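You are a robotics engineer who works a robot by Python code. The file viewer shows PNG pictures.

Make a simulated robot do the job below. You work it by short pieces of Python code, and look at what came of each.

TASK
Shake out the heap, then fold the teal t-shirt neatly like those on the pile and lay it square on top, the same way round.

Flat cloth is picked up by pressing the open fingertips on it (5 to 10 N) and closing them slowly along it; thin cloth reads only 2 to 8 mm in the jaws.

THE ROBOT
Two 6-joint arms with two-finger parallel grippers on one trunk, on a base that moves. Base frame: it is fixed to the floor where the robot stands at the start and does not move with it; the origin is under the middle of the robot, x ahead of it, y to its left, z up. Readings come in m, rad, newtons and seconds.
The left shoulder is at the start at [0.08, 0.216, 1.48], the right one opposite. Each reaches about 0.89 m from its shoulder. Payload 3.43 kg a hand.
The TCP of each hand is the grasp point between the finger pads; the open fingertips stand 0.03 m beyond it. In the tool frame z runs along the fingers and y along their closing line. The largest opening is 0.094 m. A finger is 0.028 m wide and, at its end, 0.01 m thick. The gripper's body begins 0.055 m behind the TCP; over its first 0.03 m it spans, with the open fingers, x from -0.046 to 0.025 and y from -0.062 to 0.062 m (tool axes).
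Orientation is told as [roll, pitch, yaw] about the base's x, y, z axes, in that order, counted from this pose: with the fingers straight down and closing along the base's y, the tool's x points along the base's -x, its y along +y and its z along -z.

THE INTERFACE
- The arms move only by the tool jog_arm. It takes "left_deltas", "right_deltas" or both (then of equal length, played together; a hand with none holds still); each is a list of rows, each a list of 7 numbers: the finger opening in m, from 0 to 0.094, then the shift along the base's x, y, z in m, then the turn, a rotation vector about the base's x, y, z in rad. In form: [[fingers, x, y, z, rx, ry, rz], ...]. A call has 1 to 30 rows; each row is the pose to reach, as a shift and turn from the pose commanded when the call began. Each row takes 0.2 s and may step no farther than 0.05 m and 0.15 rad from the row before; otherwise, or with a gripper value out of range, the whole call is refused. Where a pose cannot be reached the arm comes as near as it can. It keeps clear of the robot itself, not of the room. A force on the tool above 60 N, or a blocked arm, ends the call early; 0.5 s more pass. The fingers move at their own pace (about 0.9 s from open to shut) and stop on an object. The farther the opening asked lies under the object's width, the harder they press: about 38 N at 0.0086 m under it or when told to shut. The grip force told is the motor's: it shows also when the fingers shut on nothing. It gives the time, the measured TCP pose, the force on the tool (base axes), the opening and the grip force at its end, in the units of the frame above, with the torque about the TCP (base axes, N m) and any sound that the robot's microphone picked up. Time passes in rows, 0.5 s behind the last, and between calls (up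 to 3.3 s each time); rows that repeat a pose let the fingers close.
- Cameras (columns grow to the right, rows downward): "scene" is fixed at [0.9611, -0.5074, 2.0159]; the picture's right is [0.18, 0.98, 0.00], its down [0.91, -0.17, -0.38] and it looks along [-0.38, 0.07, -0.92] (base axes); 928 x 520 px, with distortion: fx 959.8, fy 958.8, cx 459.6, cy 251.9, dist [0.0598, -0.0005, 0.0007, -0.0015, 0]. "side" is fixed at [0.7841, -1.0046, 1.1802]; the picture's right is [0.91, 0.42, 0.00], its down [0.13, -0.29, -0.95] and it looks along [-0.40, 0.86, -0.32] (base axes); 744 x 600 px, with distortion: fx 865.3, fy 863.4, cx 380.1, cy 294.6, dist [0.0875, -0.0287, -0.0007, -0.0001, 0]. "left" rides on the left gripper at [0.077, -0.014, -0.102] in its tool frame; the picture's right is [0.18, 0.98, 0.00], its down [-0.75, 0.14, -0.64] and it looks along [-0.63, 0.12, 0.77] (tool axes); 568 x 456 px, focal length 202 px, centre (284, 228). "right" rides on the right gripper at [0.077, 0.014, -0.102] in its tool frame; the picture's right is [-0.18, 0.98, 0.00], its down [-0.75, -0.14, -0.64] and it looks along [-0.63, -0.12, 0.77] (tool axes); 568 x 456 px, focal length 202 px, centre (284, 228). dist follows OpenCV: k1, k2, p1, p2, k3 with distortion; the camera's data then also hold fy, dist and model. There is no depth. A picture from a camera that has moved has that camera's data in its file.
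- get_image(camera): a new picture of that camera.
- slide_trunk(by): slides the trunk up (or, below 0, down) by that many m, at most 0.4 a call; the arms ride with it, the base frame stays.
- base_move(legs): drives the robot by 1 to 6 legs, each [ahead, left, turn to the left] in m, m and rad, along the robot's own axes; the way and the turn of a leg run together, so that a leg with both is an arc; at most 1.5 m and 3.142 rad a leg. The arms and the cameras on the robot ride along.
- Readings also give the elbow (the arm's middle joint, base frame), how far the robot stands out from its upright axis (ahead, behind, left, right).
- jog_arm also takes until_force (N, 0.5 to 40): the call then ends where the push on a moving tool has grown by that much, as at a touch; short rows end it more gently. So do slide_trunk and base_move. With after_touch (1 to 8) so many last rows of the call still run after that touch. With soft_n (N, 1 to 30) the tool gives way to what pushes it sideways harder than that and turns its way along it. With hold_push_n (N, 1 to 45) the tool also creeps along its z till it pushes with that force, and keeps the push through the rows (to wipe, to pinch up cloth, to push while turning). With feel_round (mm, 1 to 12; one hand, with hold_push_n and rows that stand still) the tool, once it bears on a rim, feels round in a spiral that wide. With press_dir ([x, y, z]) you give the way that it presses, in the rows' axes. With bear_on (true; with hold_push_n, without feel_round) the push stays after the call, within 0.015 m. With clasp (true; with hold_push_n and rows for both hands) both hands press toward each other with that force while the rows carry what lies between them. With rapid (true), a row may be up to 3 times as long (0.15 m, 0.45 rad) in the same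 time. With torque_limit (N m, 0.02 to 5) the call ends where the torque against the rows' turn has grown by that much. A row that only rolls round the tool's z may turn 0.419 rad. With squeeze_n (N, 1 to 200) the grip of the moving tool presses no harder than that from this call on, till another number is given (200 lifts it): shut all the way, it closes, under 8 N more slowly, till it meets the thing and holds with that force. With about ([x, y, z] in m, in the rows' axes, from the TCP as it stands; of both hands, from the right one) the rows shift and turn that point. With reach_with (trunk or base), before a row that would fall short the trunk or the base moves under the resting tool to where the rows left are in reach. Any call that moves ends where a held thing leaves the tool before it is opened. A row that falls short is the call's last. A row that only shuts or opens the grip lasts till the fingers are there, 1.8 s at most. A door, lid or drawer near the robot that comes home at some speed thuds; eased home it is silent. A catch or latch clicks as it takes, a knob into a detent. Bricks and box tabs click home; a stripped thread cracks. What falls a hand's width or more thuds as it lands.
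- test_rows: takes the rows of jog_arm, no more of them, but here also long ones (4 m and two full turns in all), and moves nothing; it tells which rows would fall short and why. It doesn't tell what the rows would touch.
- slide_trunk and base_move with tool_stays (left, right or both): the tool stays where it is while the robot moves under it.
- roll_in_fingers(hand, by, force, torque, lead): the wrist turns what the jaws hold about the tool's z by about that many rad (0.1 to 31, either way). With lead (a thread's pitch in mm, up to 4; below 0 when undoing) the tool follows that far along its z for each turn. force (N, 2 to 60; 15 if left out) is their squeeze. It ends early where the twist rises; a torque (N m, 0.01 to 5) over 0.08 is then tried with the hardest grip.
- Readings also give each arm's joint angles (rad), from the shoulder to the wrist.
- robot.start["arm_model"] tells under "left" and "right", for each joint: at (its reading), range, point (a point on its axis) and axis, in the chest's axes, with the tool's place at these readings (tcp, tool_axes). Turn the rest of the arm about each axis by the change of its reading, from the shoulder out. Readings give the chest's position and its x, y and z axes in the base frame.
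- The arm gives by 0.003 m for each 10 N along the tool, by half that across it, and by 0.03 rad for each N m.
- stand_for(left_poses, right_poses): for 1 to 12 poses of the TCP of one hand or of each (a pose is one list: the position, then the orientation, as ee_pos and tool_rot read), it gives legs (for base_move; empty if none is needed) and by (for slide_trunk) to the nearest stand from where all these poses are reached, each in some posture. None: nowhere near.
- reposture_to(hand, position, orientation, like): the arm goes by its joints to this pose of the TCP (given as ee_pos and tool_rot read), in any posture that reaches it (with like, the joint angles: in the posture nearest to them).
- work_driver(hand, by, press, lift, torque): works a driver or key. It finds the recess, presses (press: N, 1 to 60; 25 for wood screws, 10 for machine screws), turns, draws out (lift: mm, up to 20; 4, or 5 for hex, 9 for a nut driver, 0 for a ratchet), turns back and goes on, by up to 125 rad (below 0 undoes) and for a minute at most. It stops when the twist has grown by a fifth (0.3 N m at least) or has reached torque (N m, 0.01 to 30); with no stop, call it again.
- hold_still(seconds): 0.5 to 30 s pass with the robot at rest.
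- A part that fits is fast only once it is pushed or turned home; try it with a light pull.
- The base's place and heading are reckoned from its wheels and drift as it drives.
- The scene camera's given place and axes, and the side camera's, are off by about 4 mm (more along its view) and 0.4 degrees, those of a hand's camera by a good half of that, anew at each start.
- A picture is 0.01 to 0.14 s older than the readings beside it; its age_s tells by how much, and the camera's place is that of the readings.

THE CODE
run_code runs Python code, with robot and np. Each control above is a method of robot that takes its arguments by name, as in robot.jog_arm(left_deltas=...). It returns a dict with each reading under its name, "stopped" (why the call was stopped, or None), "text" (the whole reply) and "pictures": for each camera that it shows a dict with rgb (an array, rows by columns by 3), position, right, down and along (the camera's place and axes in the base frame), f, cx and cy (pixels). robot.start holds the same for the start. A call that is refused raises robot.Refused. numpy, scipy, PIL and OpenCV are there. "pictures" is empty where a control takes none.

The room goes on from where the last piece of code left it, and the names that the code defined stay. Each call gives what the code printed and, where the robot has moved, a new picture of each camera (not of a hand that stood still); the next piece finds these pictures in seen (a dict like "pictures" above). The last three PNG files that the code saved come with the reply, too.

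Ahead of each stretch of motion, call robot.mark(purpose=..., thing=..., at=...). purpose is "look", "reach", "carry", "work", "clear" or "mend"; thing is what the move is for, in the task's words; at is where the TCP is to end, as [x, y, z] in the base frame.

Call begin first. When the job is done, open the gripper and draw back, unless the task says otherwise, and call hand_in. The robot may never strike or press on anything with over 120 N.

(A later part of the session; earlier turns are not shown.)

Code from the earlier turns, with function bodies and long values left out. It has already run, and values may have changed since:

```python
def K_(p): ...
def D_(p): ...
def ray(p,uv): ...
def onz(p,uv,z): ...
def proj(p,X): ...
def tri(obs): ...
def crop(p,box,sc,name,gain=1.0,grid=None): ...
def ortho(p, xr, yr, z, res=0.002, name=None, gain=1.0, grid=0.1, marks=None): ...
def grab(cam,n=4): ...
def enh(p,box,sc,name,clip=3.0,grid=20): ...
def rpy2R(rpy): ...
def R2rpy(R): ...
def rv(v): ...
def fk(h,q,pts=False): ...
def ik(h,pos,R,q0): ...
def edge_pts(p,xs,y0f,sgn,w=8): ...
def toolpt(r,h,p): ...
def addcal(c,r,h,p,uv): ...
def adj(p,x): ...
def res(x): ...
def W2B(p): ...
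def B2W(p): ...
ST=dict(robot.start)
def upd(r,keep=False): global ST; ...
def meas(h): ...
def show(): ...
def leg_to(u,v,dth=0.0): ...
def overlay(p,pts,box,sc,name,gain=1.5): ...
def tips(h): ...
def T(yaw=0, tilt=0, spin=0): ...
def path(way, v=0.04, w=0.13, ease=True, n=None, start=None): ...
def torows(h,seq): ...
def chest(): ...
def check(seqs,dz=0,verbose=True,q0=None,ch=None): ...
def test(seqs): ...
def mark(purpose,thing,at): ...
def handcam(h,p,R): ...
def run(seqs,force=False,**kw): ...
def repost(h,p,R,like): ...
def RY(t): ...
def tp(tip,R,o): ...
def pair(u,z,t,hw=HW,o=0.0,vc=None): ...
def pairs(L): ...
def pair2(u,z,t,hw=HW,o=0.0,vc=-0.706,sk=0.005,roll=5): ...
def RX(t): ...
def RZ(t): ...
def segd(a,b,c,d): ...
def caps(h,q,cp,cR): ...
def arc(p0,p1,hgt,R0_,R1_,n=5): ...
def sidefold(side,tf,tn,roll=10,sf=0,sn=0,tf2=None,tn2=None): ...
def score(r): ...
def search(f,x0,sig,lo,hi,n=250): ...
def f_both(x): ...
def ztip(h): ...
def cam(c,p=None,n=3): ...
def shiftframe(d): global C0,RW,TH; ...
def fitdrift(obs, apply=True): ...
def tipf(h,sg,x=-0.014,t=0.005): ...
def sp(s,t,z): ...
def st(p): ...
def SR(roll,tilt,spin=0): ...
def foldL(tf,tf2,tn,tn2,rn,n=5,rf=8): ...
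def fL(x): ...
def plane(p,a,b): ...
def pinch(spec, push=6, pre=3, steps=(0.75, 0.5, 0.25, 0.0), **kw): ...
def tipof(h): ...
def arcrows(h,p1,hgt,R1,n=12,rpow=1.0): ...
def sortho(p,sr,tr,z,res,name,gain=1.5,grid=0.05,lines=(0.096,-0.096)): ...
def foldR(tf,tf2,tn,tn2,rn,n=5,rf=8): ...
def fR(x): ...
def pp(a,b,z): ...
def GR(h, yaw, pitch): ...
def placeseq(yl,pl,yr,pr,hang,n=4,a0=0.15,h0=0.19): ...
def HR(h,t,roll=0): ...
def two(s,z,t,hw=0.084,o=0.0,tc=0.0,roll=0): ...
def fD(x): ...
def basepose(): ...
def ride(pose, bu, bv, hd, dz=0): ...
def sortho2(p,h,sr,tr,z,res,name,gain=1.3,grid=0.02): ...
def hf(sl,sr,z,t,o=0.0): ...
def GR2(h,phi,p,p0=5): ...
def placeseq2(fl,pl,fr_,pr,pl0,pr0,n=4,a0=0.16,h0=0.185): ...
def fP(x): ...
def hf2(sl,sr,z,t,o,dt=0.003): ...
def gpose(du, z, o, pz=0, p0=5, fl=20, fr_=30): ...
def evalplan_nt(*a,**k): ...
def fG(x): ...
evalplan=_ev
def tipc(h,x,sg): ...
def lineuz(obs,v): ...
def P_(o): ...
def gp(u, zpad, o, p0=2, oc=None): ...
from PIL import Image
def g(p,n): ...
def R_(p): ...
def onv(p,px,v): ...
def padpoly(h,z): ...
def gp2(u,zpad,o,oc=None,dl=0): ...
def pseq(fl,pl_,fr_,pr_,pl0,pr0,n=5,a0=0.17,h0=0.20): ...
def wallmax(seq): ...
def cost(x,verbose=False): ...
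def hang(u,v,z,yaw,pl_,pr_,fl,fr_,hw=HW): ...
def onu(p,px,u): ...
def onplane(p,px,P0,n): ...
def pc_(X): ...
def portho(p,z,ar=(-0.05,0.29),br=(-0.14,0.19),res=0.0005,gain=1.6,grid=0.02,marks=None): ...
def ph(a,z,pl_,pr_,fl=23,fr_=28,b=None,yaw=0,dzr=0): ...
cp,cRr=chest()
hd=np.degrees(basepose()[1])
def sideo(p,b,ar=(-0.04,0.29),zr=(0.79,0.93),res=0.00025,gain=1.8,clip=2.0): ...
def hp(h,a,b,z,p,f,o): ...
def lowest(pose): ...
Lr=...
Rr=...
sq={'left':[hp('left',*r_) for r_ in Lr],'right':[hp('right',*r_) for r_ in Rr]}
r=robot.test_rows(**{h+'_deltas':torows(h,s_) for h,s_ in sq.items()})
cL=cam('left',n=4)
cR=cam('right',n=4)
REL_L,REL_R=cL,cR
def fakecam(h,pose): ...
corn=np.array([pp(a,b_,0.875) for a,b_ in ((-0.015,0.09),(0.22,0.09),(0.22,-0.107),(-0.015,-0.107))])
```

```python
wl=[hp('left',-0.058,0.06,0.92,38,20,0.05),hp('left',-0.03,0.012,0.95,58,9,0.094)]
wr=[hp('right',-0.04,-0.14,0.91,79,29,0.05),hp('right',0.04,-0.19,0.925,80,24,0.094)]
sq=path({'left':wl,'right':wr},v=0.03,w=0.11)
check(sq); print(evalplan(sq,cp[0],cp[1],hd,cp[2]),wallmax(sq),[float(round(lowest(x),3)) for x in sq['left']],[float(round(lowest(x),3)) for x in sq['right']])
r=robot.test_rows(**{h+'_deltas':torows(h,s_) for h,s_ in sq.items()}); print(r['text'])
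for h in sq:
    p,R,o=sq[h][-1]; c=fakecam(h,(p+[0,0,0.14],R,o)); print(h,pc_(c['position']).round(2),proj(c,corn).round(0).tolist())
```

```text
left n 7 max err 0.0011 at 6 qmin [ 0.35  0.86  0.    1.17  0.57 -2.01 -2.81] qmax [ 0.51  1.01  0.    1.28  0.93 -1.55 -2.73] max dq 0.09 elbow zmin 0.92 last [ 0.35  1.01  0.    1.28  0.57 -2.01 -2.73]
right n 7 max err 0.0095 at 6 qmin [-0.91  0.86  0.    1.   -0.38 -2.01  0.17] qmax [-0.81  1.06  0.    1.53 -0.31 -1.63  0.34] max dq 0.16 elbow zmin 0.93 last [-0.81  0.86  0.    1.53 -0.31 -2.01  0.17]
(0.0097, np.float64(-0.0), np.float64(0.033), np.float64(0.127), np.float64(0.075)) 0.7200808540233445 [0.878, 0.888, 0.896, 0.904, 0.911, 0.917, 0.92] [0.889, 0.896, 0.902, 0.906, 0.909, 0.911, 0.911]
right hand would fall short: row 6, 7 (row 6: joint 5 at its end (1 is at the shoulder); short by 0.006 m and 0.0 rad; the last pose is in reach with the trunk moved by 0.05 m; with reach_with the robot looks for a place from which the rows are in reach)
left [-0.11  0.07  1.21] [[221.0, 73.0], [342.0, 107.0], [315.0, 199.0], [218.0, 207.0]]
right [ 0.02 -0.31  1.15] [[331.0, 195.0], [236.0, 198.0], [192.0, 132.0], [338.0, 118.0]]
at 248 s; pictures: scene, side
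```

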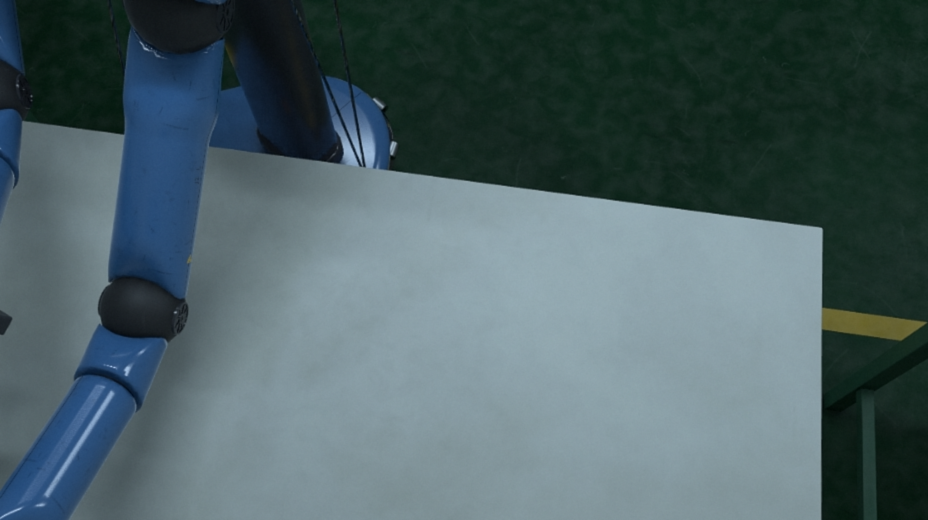

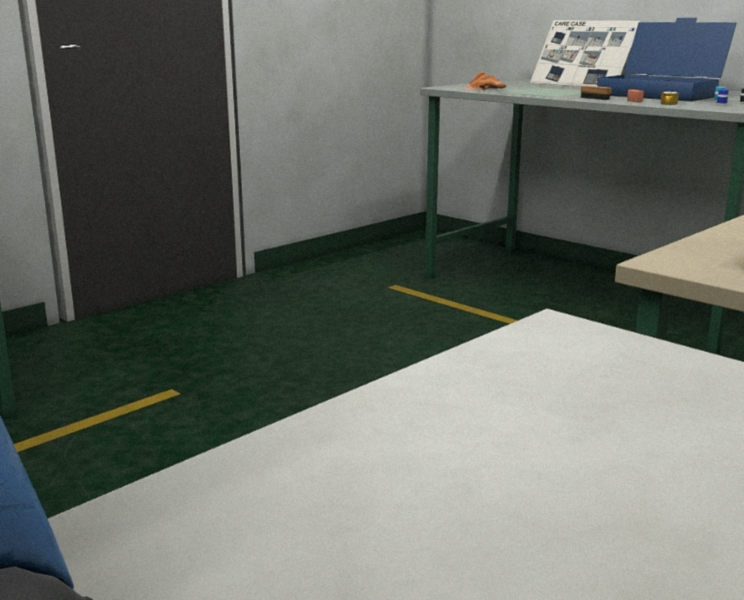

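```python
wl=[hp('left',-0.06,0.055,0.92,37,21,0.05),hp('left',-0.04,0.012,0.95,52,11,0.094)]
wr=[hp('right',-0.04,-0.135,0.91,77,31,0.05),hp('right',0.03,-0.18,0.925,75,29,0.094)]
sq=path({'left':wl,'right':wr},v=0.03,w=0.11)
check(sq); ev=evalplan(sq,cp[0],cp[1],hd,cp[2]); print(ev,wallmax(sq))
r=robot.test_rows(**{h+'_deltas':torows(h,s_) for h,s_ in sq.items()}); print(r['text'])
assert 'every row is in reach' in r['text'] and ev[1]>0.02 and wallmax(sq)<0.725
mark('clear','folded teal t-shirt on the pile',(sq['left'][-1][0]+sq['right'][-1][0])/2+[0,0,0.13])
run(sq)
midL=cam('left',n=3); midR=cam('right',n=3)
r=robot.slide_trunk(by=0.13); upd(r); show()
cL=cam('left',n=6); cR=cam('right',n=6)
A=portho(cL,0.878,br=(-0.16,0.16)); B=portho(cR,0.878,br=(-0.16,0.16))
Image.fromarray(np.hstack([A,B])).save('/tmp/a.png')
enh(cL,(170,50,400,260),4,'/tmp/b.png',clip=2.0)
enh(cR,(130,70,380,230),5,'/tmp/c.png',clip=2.0)
```

```text
left n 6 max err 0.0000 at 5 qmin [ 0.4   0.85  0.    1.19  0.67 -1.96 -2.81] qmax [ 0.51  0.96  0.    1.33  0.93 -1.55 -2.7 ] max dq 0.11 elbow zmin 0.92 last [ 0.4   0.96  0.    1.33  0.67 -1.96 -2.7 ]
right n 6 max err 0.0000 at 5 qmin [-0.92  0.85  0.    1.   -0.43 -1.95  0.13] qmax [-0.86  1.05  0.    1.52 -0.39 -1.63  0.33] max dq 0.17 elbow zmin 0.92 last [-0.86  0.85  0.    1.52 -0.43 -1.95  0.13]
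(0.0, np.float64(0.04), np.float64(0.033), np.float64(0.122), np.float64(0.072)) 0.7173888530773567
every row is in reach
t 249.9 stopped None base [-0.1948 -0.9495] -0.6011 chest z 1.1323
  left [ 0.579  -1.0532  0.9746] z [ 0.07 -0.6  -0.79] y [-0.15 -0.79  0.59] err [-0.0005 -0.0001  0.0008] 0.004 open 0.0939 grip 0.1 F [3.2 1.  0.3] q [0.403, 0.962, 0.0, 1.333, 0.674, -1.965, -2.698]
  right [ 0.3658 -1.0934  0.9513] z [ 0.44 -0.28 -0.85] y [ 0.18  0.96 -0.22] err [-0.0008 -0.0004  0.0007] 0.006 open 0.0939 grip 0.0 F [-0.2  0.2  0.5] q [-0.853, 0.852, 0.0, 1.532, -0.424, -1.957, 0.127]
  >> ["left joints allow a turn about the tool's z of: [0.175, -5.585]", "right joints allow a turn about the tool's z of: [2.793, -3.142]"]
t 252.0 stopped None base [-0.1948 -0.9495] -0.6011 chest z 1.262
  left [ 0.5795 -1.0531  1.1035] z [ 0.07 -0.6  -0.79] y [-0.15 -0.79  0.59] err [0. 0. 0.] 0.0 open 0.0939 grip 0.0 F [2.2 2.  2.4] q [0.403, 0.96, 0.0, 1.333, 0.675, -1.963, -2.7]
  right [ 0.3665 -1.0924  1.0802] z [ 0.44 -0.28 -0.85] y [ 0.18  0.96 -0.23] err [0. 0. 0.] 0.0 open 0.0939 grip 0.0 F [-1.5 -0.4 -0.5] q [-0.855, 0.852, 0.0, 1.529, -0.424, -1.955, 0.129]
at 252 s; pictures: scene, right, left, side, a.png, b.png, c.png
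```

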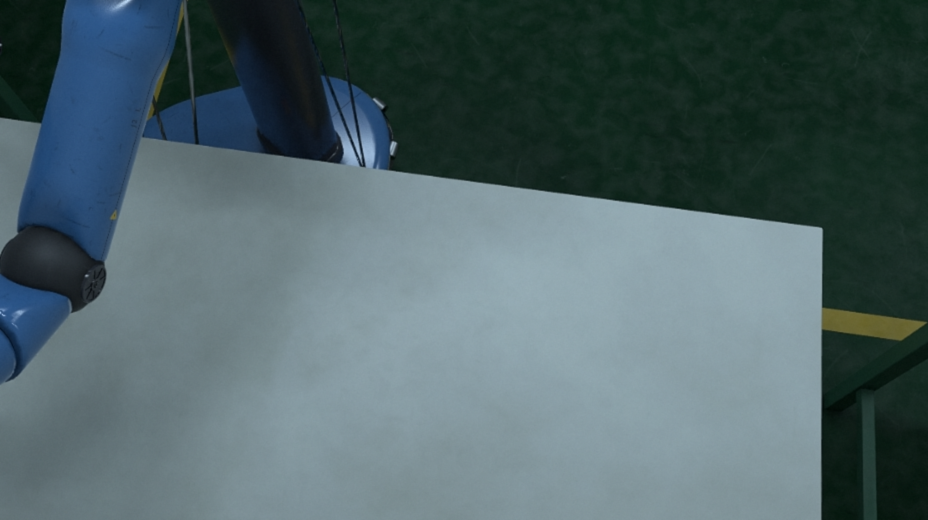

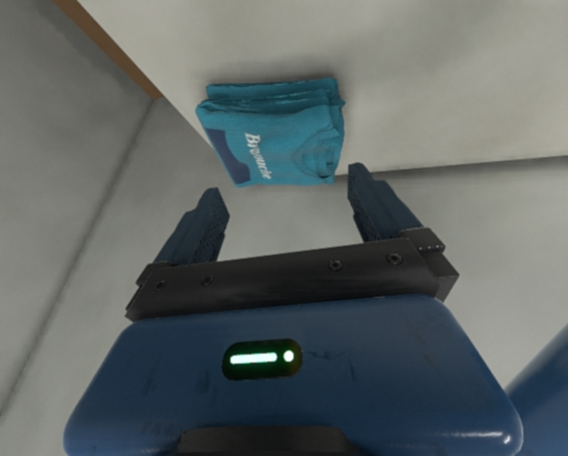

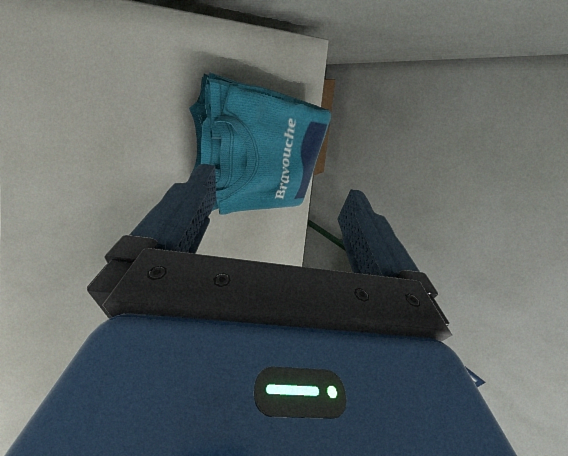

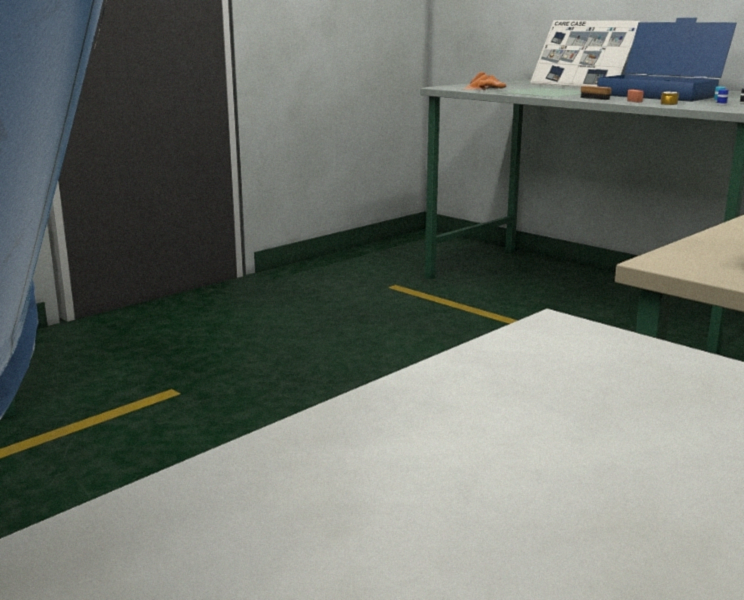

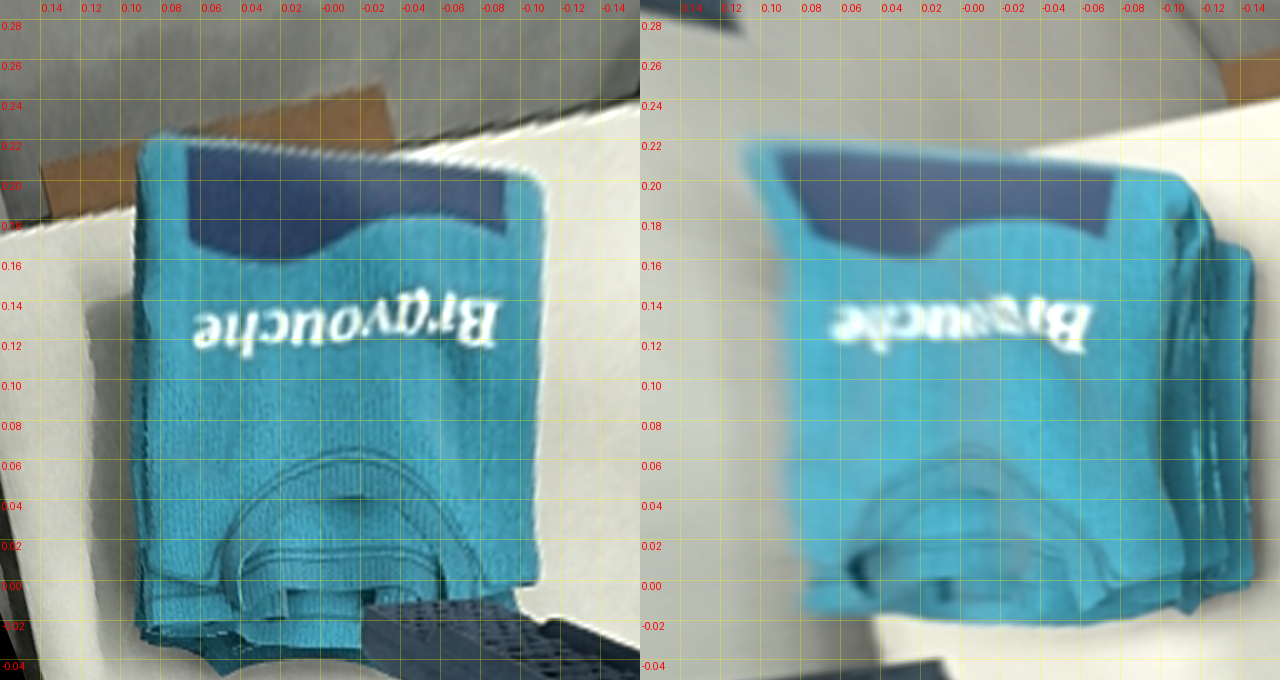

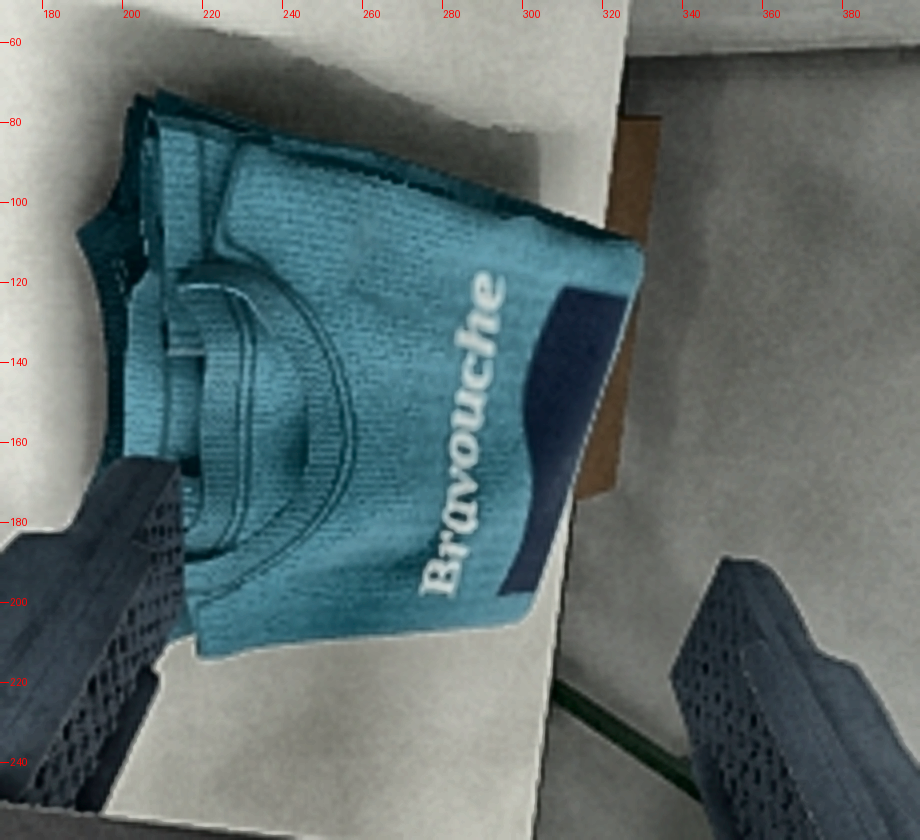

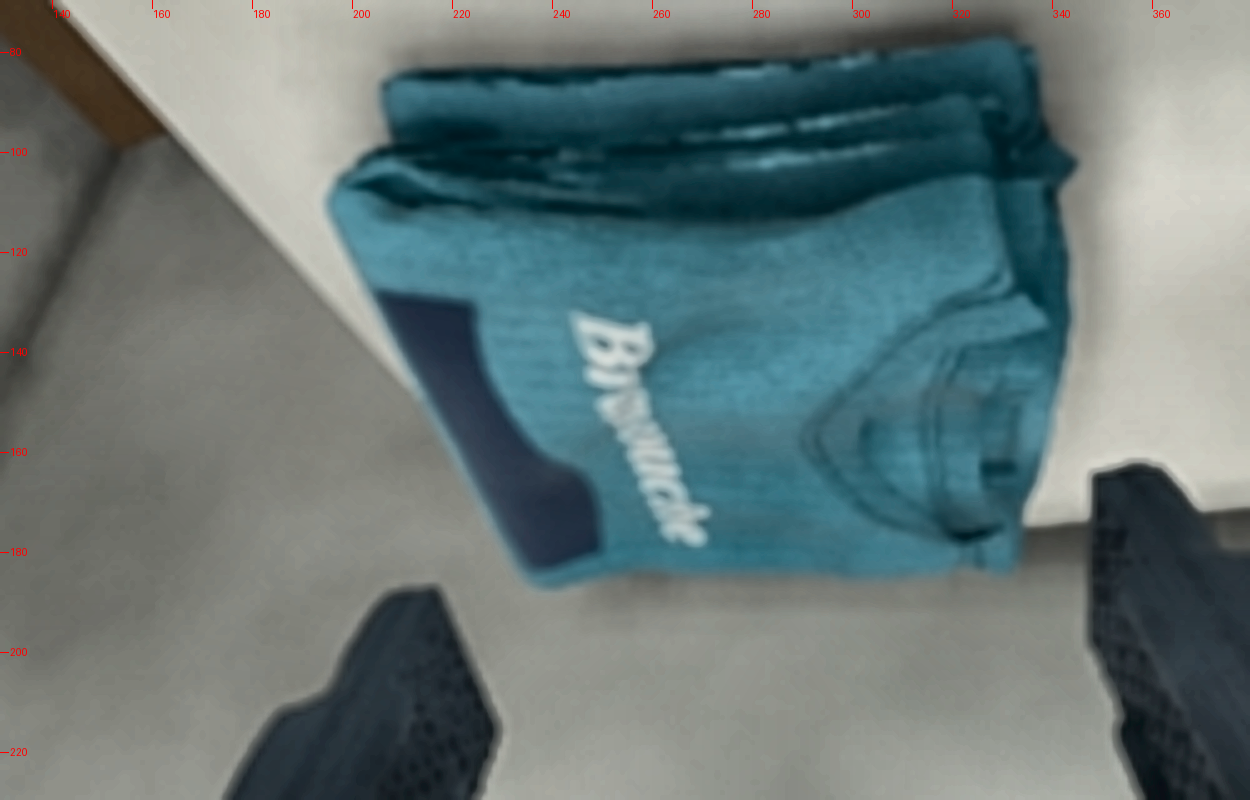

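```python
pts={'band far wave corner':((310.5,121),(249.5,179.5)),'band near wave corner':((293.5,198),(224.5,130.5)),'B top':((275,197),(259,133.5)),'e':((291,117),(269,178.5)),'neck apex':((258,158),(290,158)),'near shoulder':((219.5,213.5),(327.5,105.5)),'far shoulder':((229,86),(320,184.5)),'far hem':((209.5,81.5),(333,183.5)),'near fold':((300,205),(196,108)),'far fold':((329,112),(238,186.5))}
for nm,(a,b_) in pts.items():
    X,e=tri([(cL,a),(cR,b_)]); print(nm,pc_(X).round(3),e)
print('near fold corner (right cams)',[ (pc_(X).round(3),e) for X,e in [tri([(REL_R,(6,162)),(cR,(197,106.5))])]])
print('pile top fold corner',[ (pc_(X).round(3),e) for X,e in [tri([(REL_R,(28,149)),(cR,(202,101))])]])
print('pile bottom fold corner',[ (pc_(X).round(3),e) for X,e in [tri([(REL_R,(46,119)),(cR,(206,87))])]])
Image.fromarray(np.vstack([sideo(midR,-0.105),sideo(REL_R,-0.105)])).save('/tmp/a.png')
enh(midL,(150,0,450,270),4,'/tmp/b.png',clip=2.0)
enh(midR,(60,60,400,280),4,'/tmp/c.png',clip=2.0)
print(pc_(midR['position']),pc_(midL['position']))
```

```text
band far wave corner [0.169 0.066 0.881] [0.0012, 0.0012]
band near wave corner [ 0.16  -0.085  0.892] [0.0013, 0.0013]
B top [ 0.106 -0.078  0.892] [0.0001, 0.0001]
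e [0.123 0.065 0.877] [0.0011, 0.0011]
neck apex [ 0.066 -0.007  0.879] [0.0019, 0.0019]
near shoulder [ 0.003 -0.109  0.875] [0.0023, 0.0023]
far shoulder [0.008 0.085 0.874] [0.0024, 0.0024]
far hem [-0.019  0.084  0.872] [0.0012, 0.0012]
near fold [ 0.199 -0.112  0.877] [0.0004, 0.0004]
far fold [0.204 0.087 0.888] [0.0004, 0.0004]
near fold corner (right cams) [(array([ 0.198, -0.112,  0.874]), [0.0003, 0.0003])]
pile top fold corner [(array([ 0.2  , -0.104,  0.852]), [0.0009, 0.0009])]
pile bottom fold corner [(array([ 0.209, -0.098,  0.81 ]), [0.0002, 0.0002])]
[ 0.0019 -0.3112  0.999 ] [-0.1367  0.0614  1.059 ]
at 252 s; pictures: a.png, b.png, c.png
```

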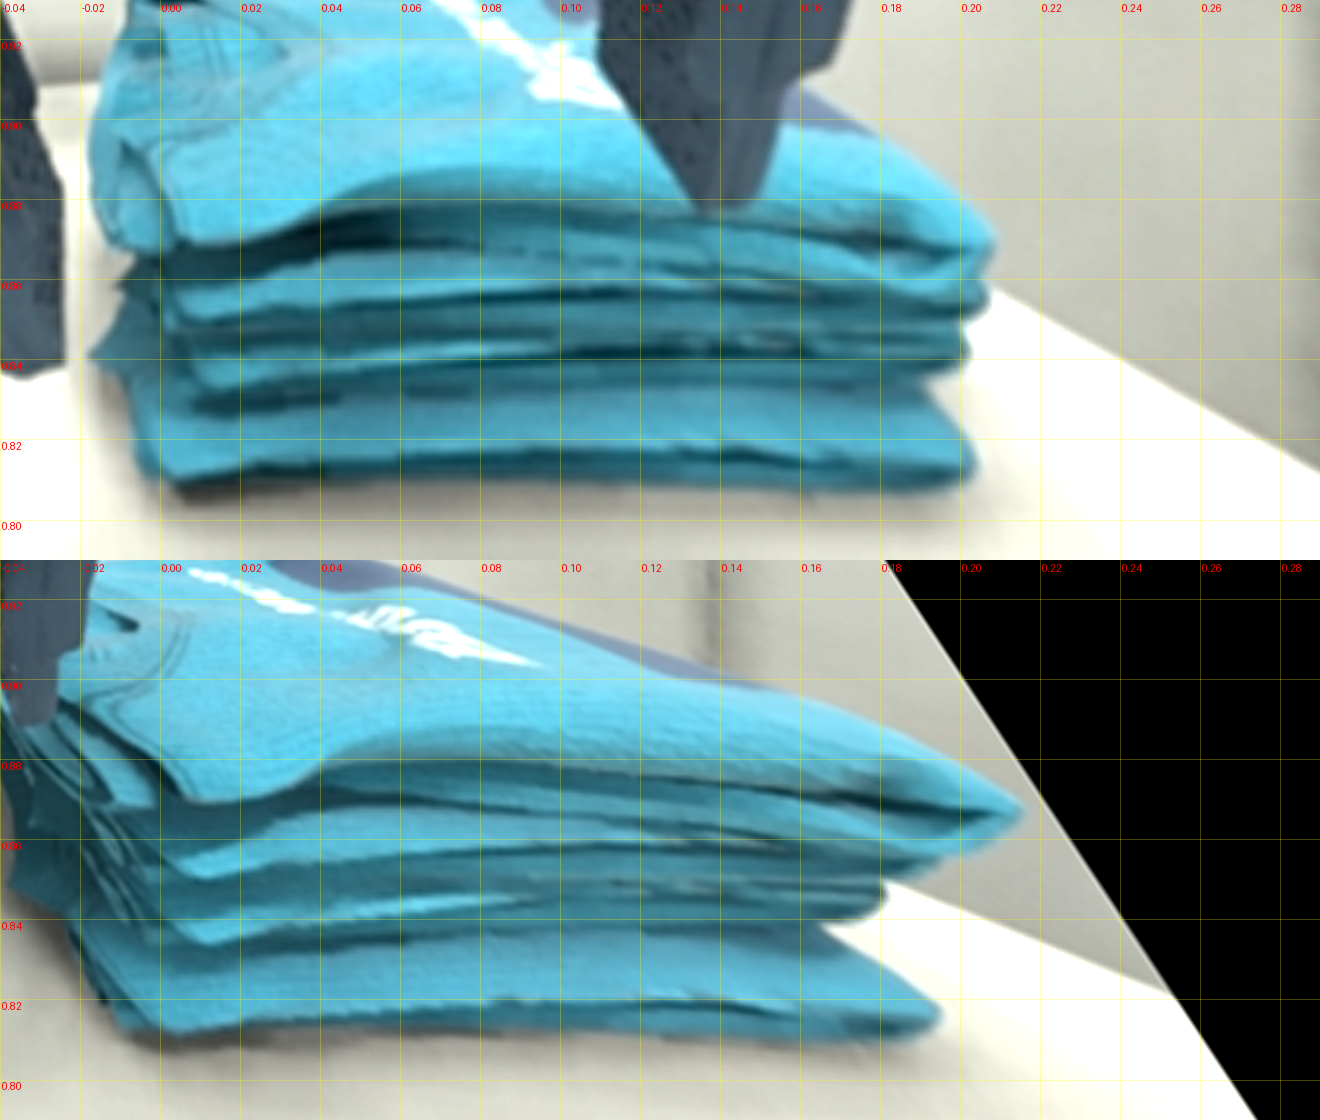

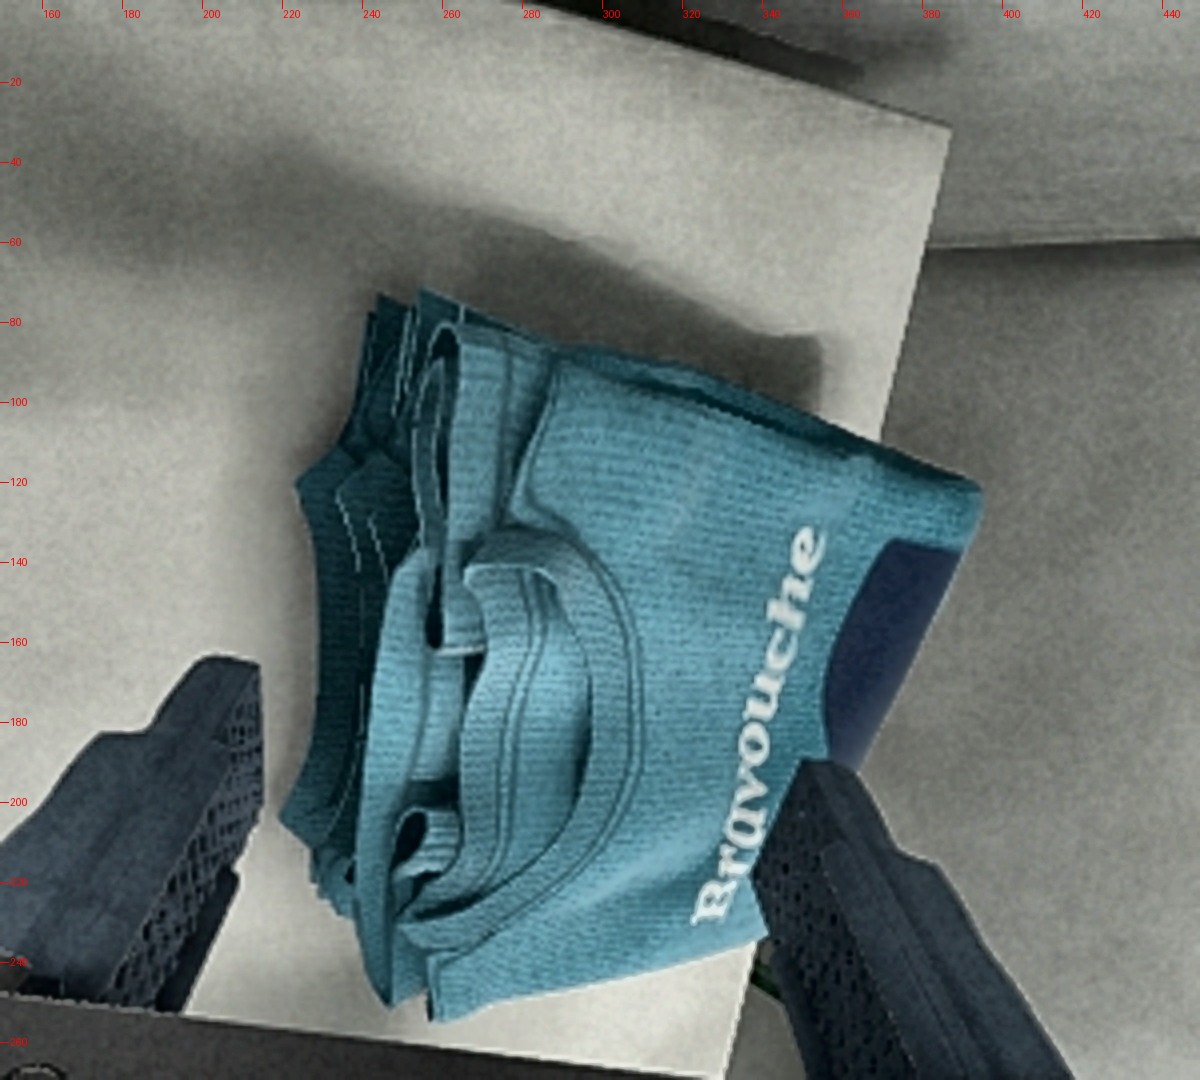

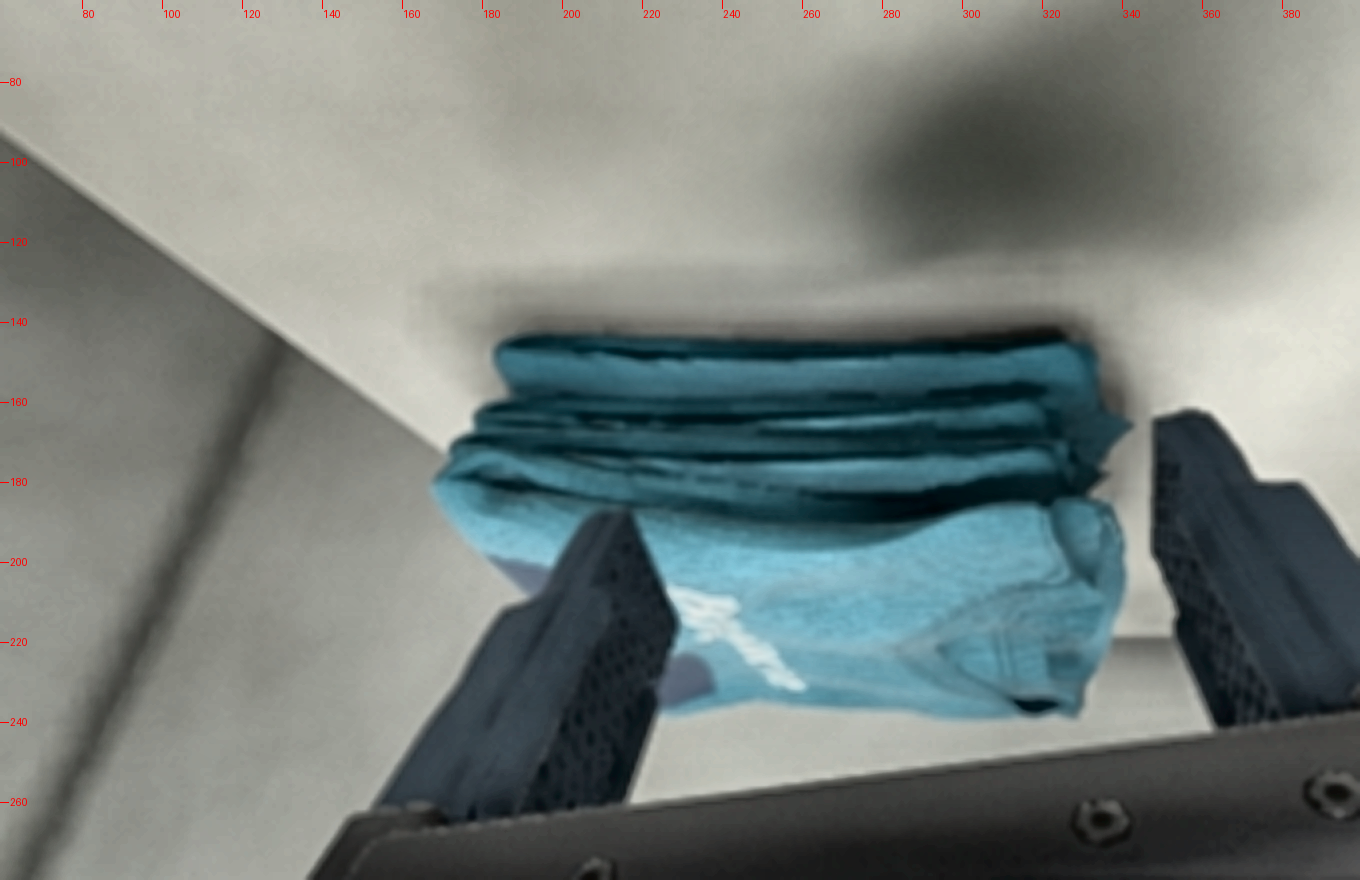

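Request:
hand_in()

```text
Handed in.
```

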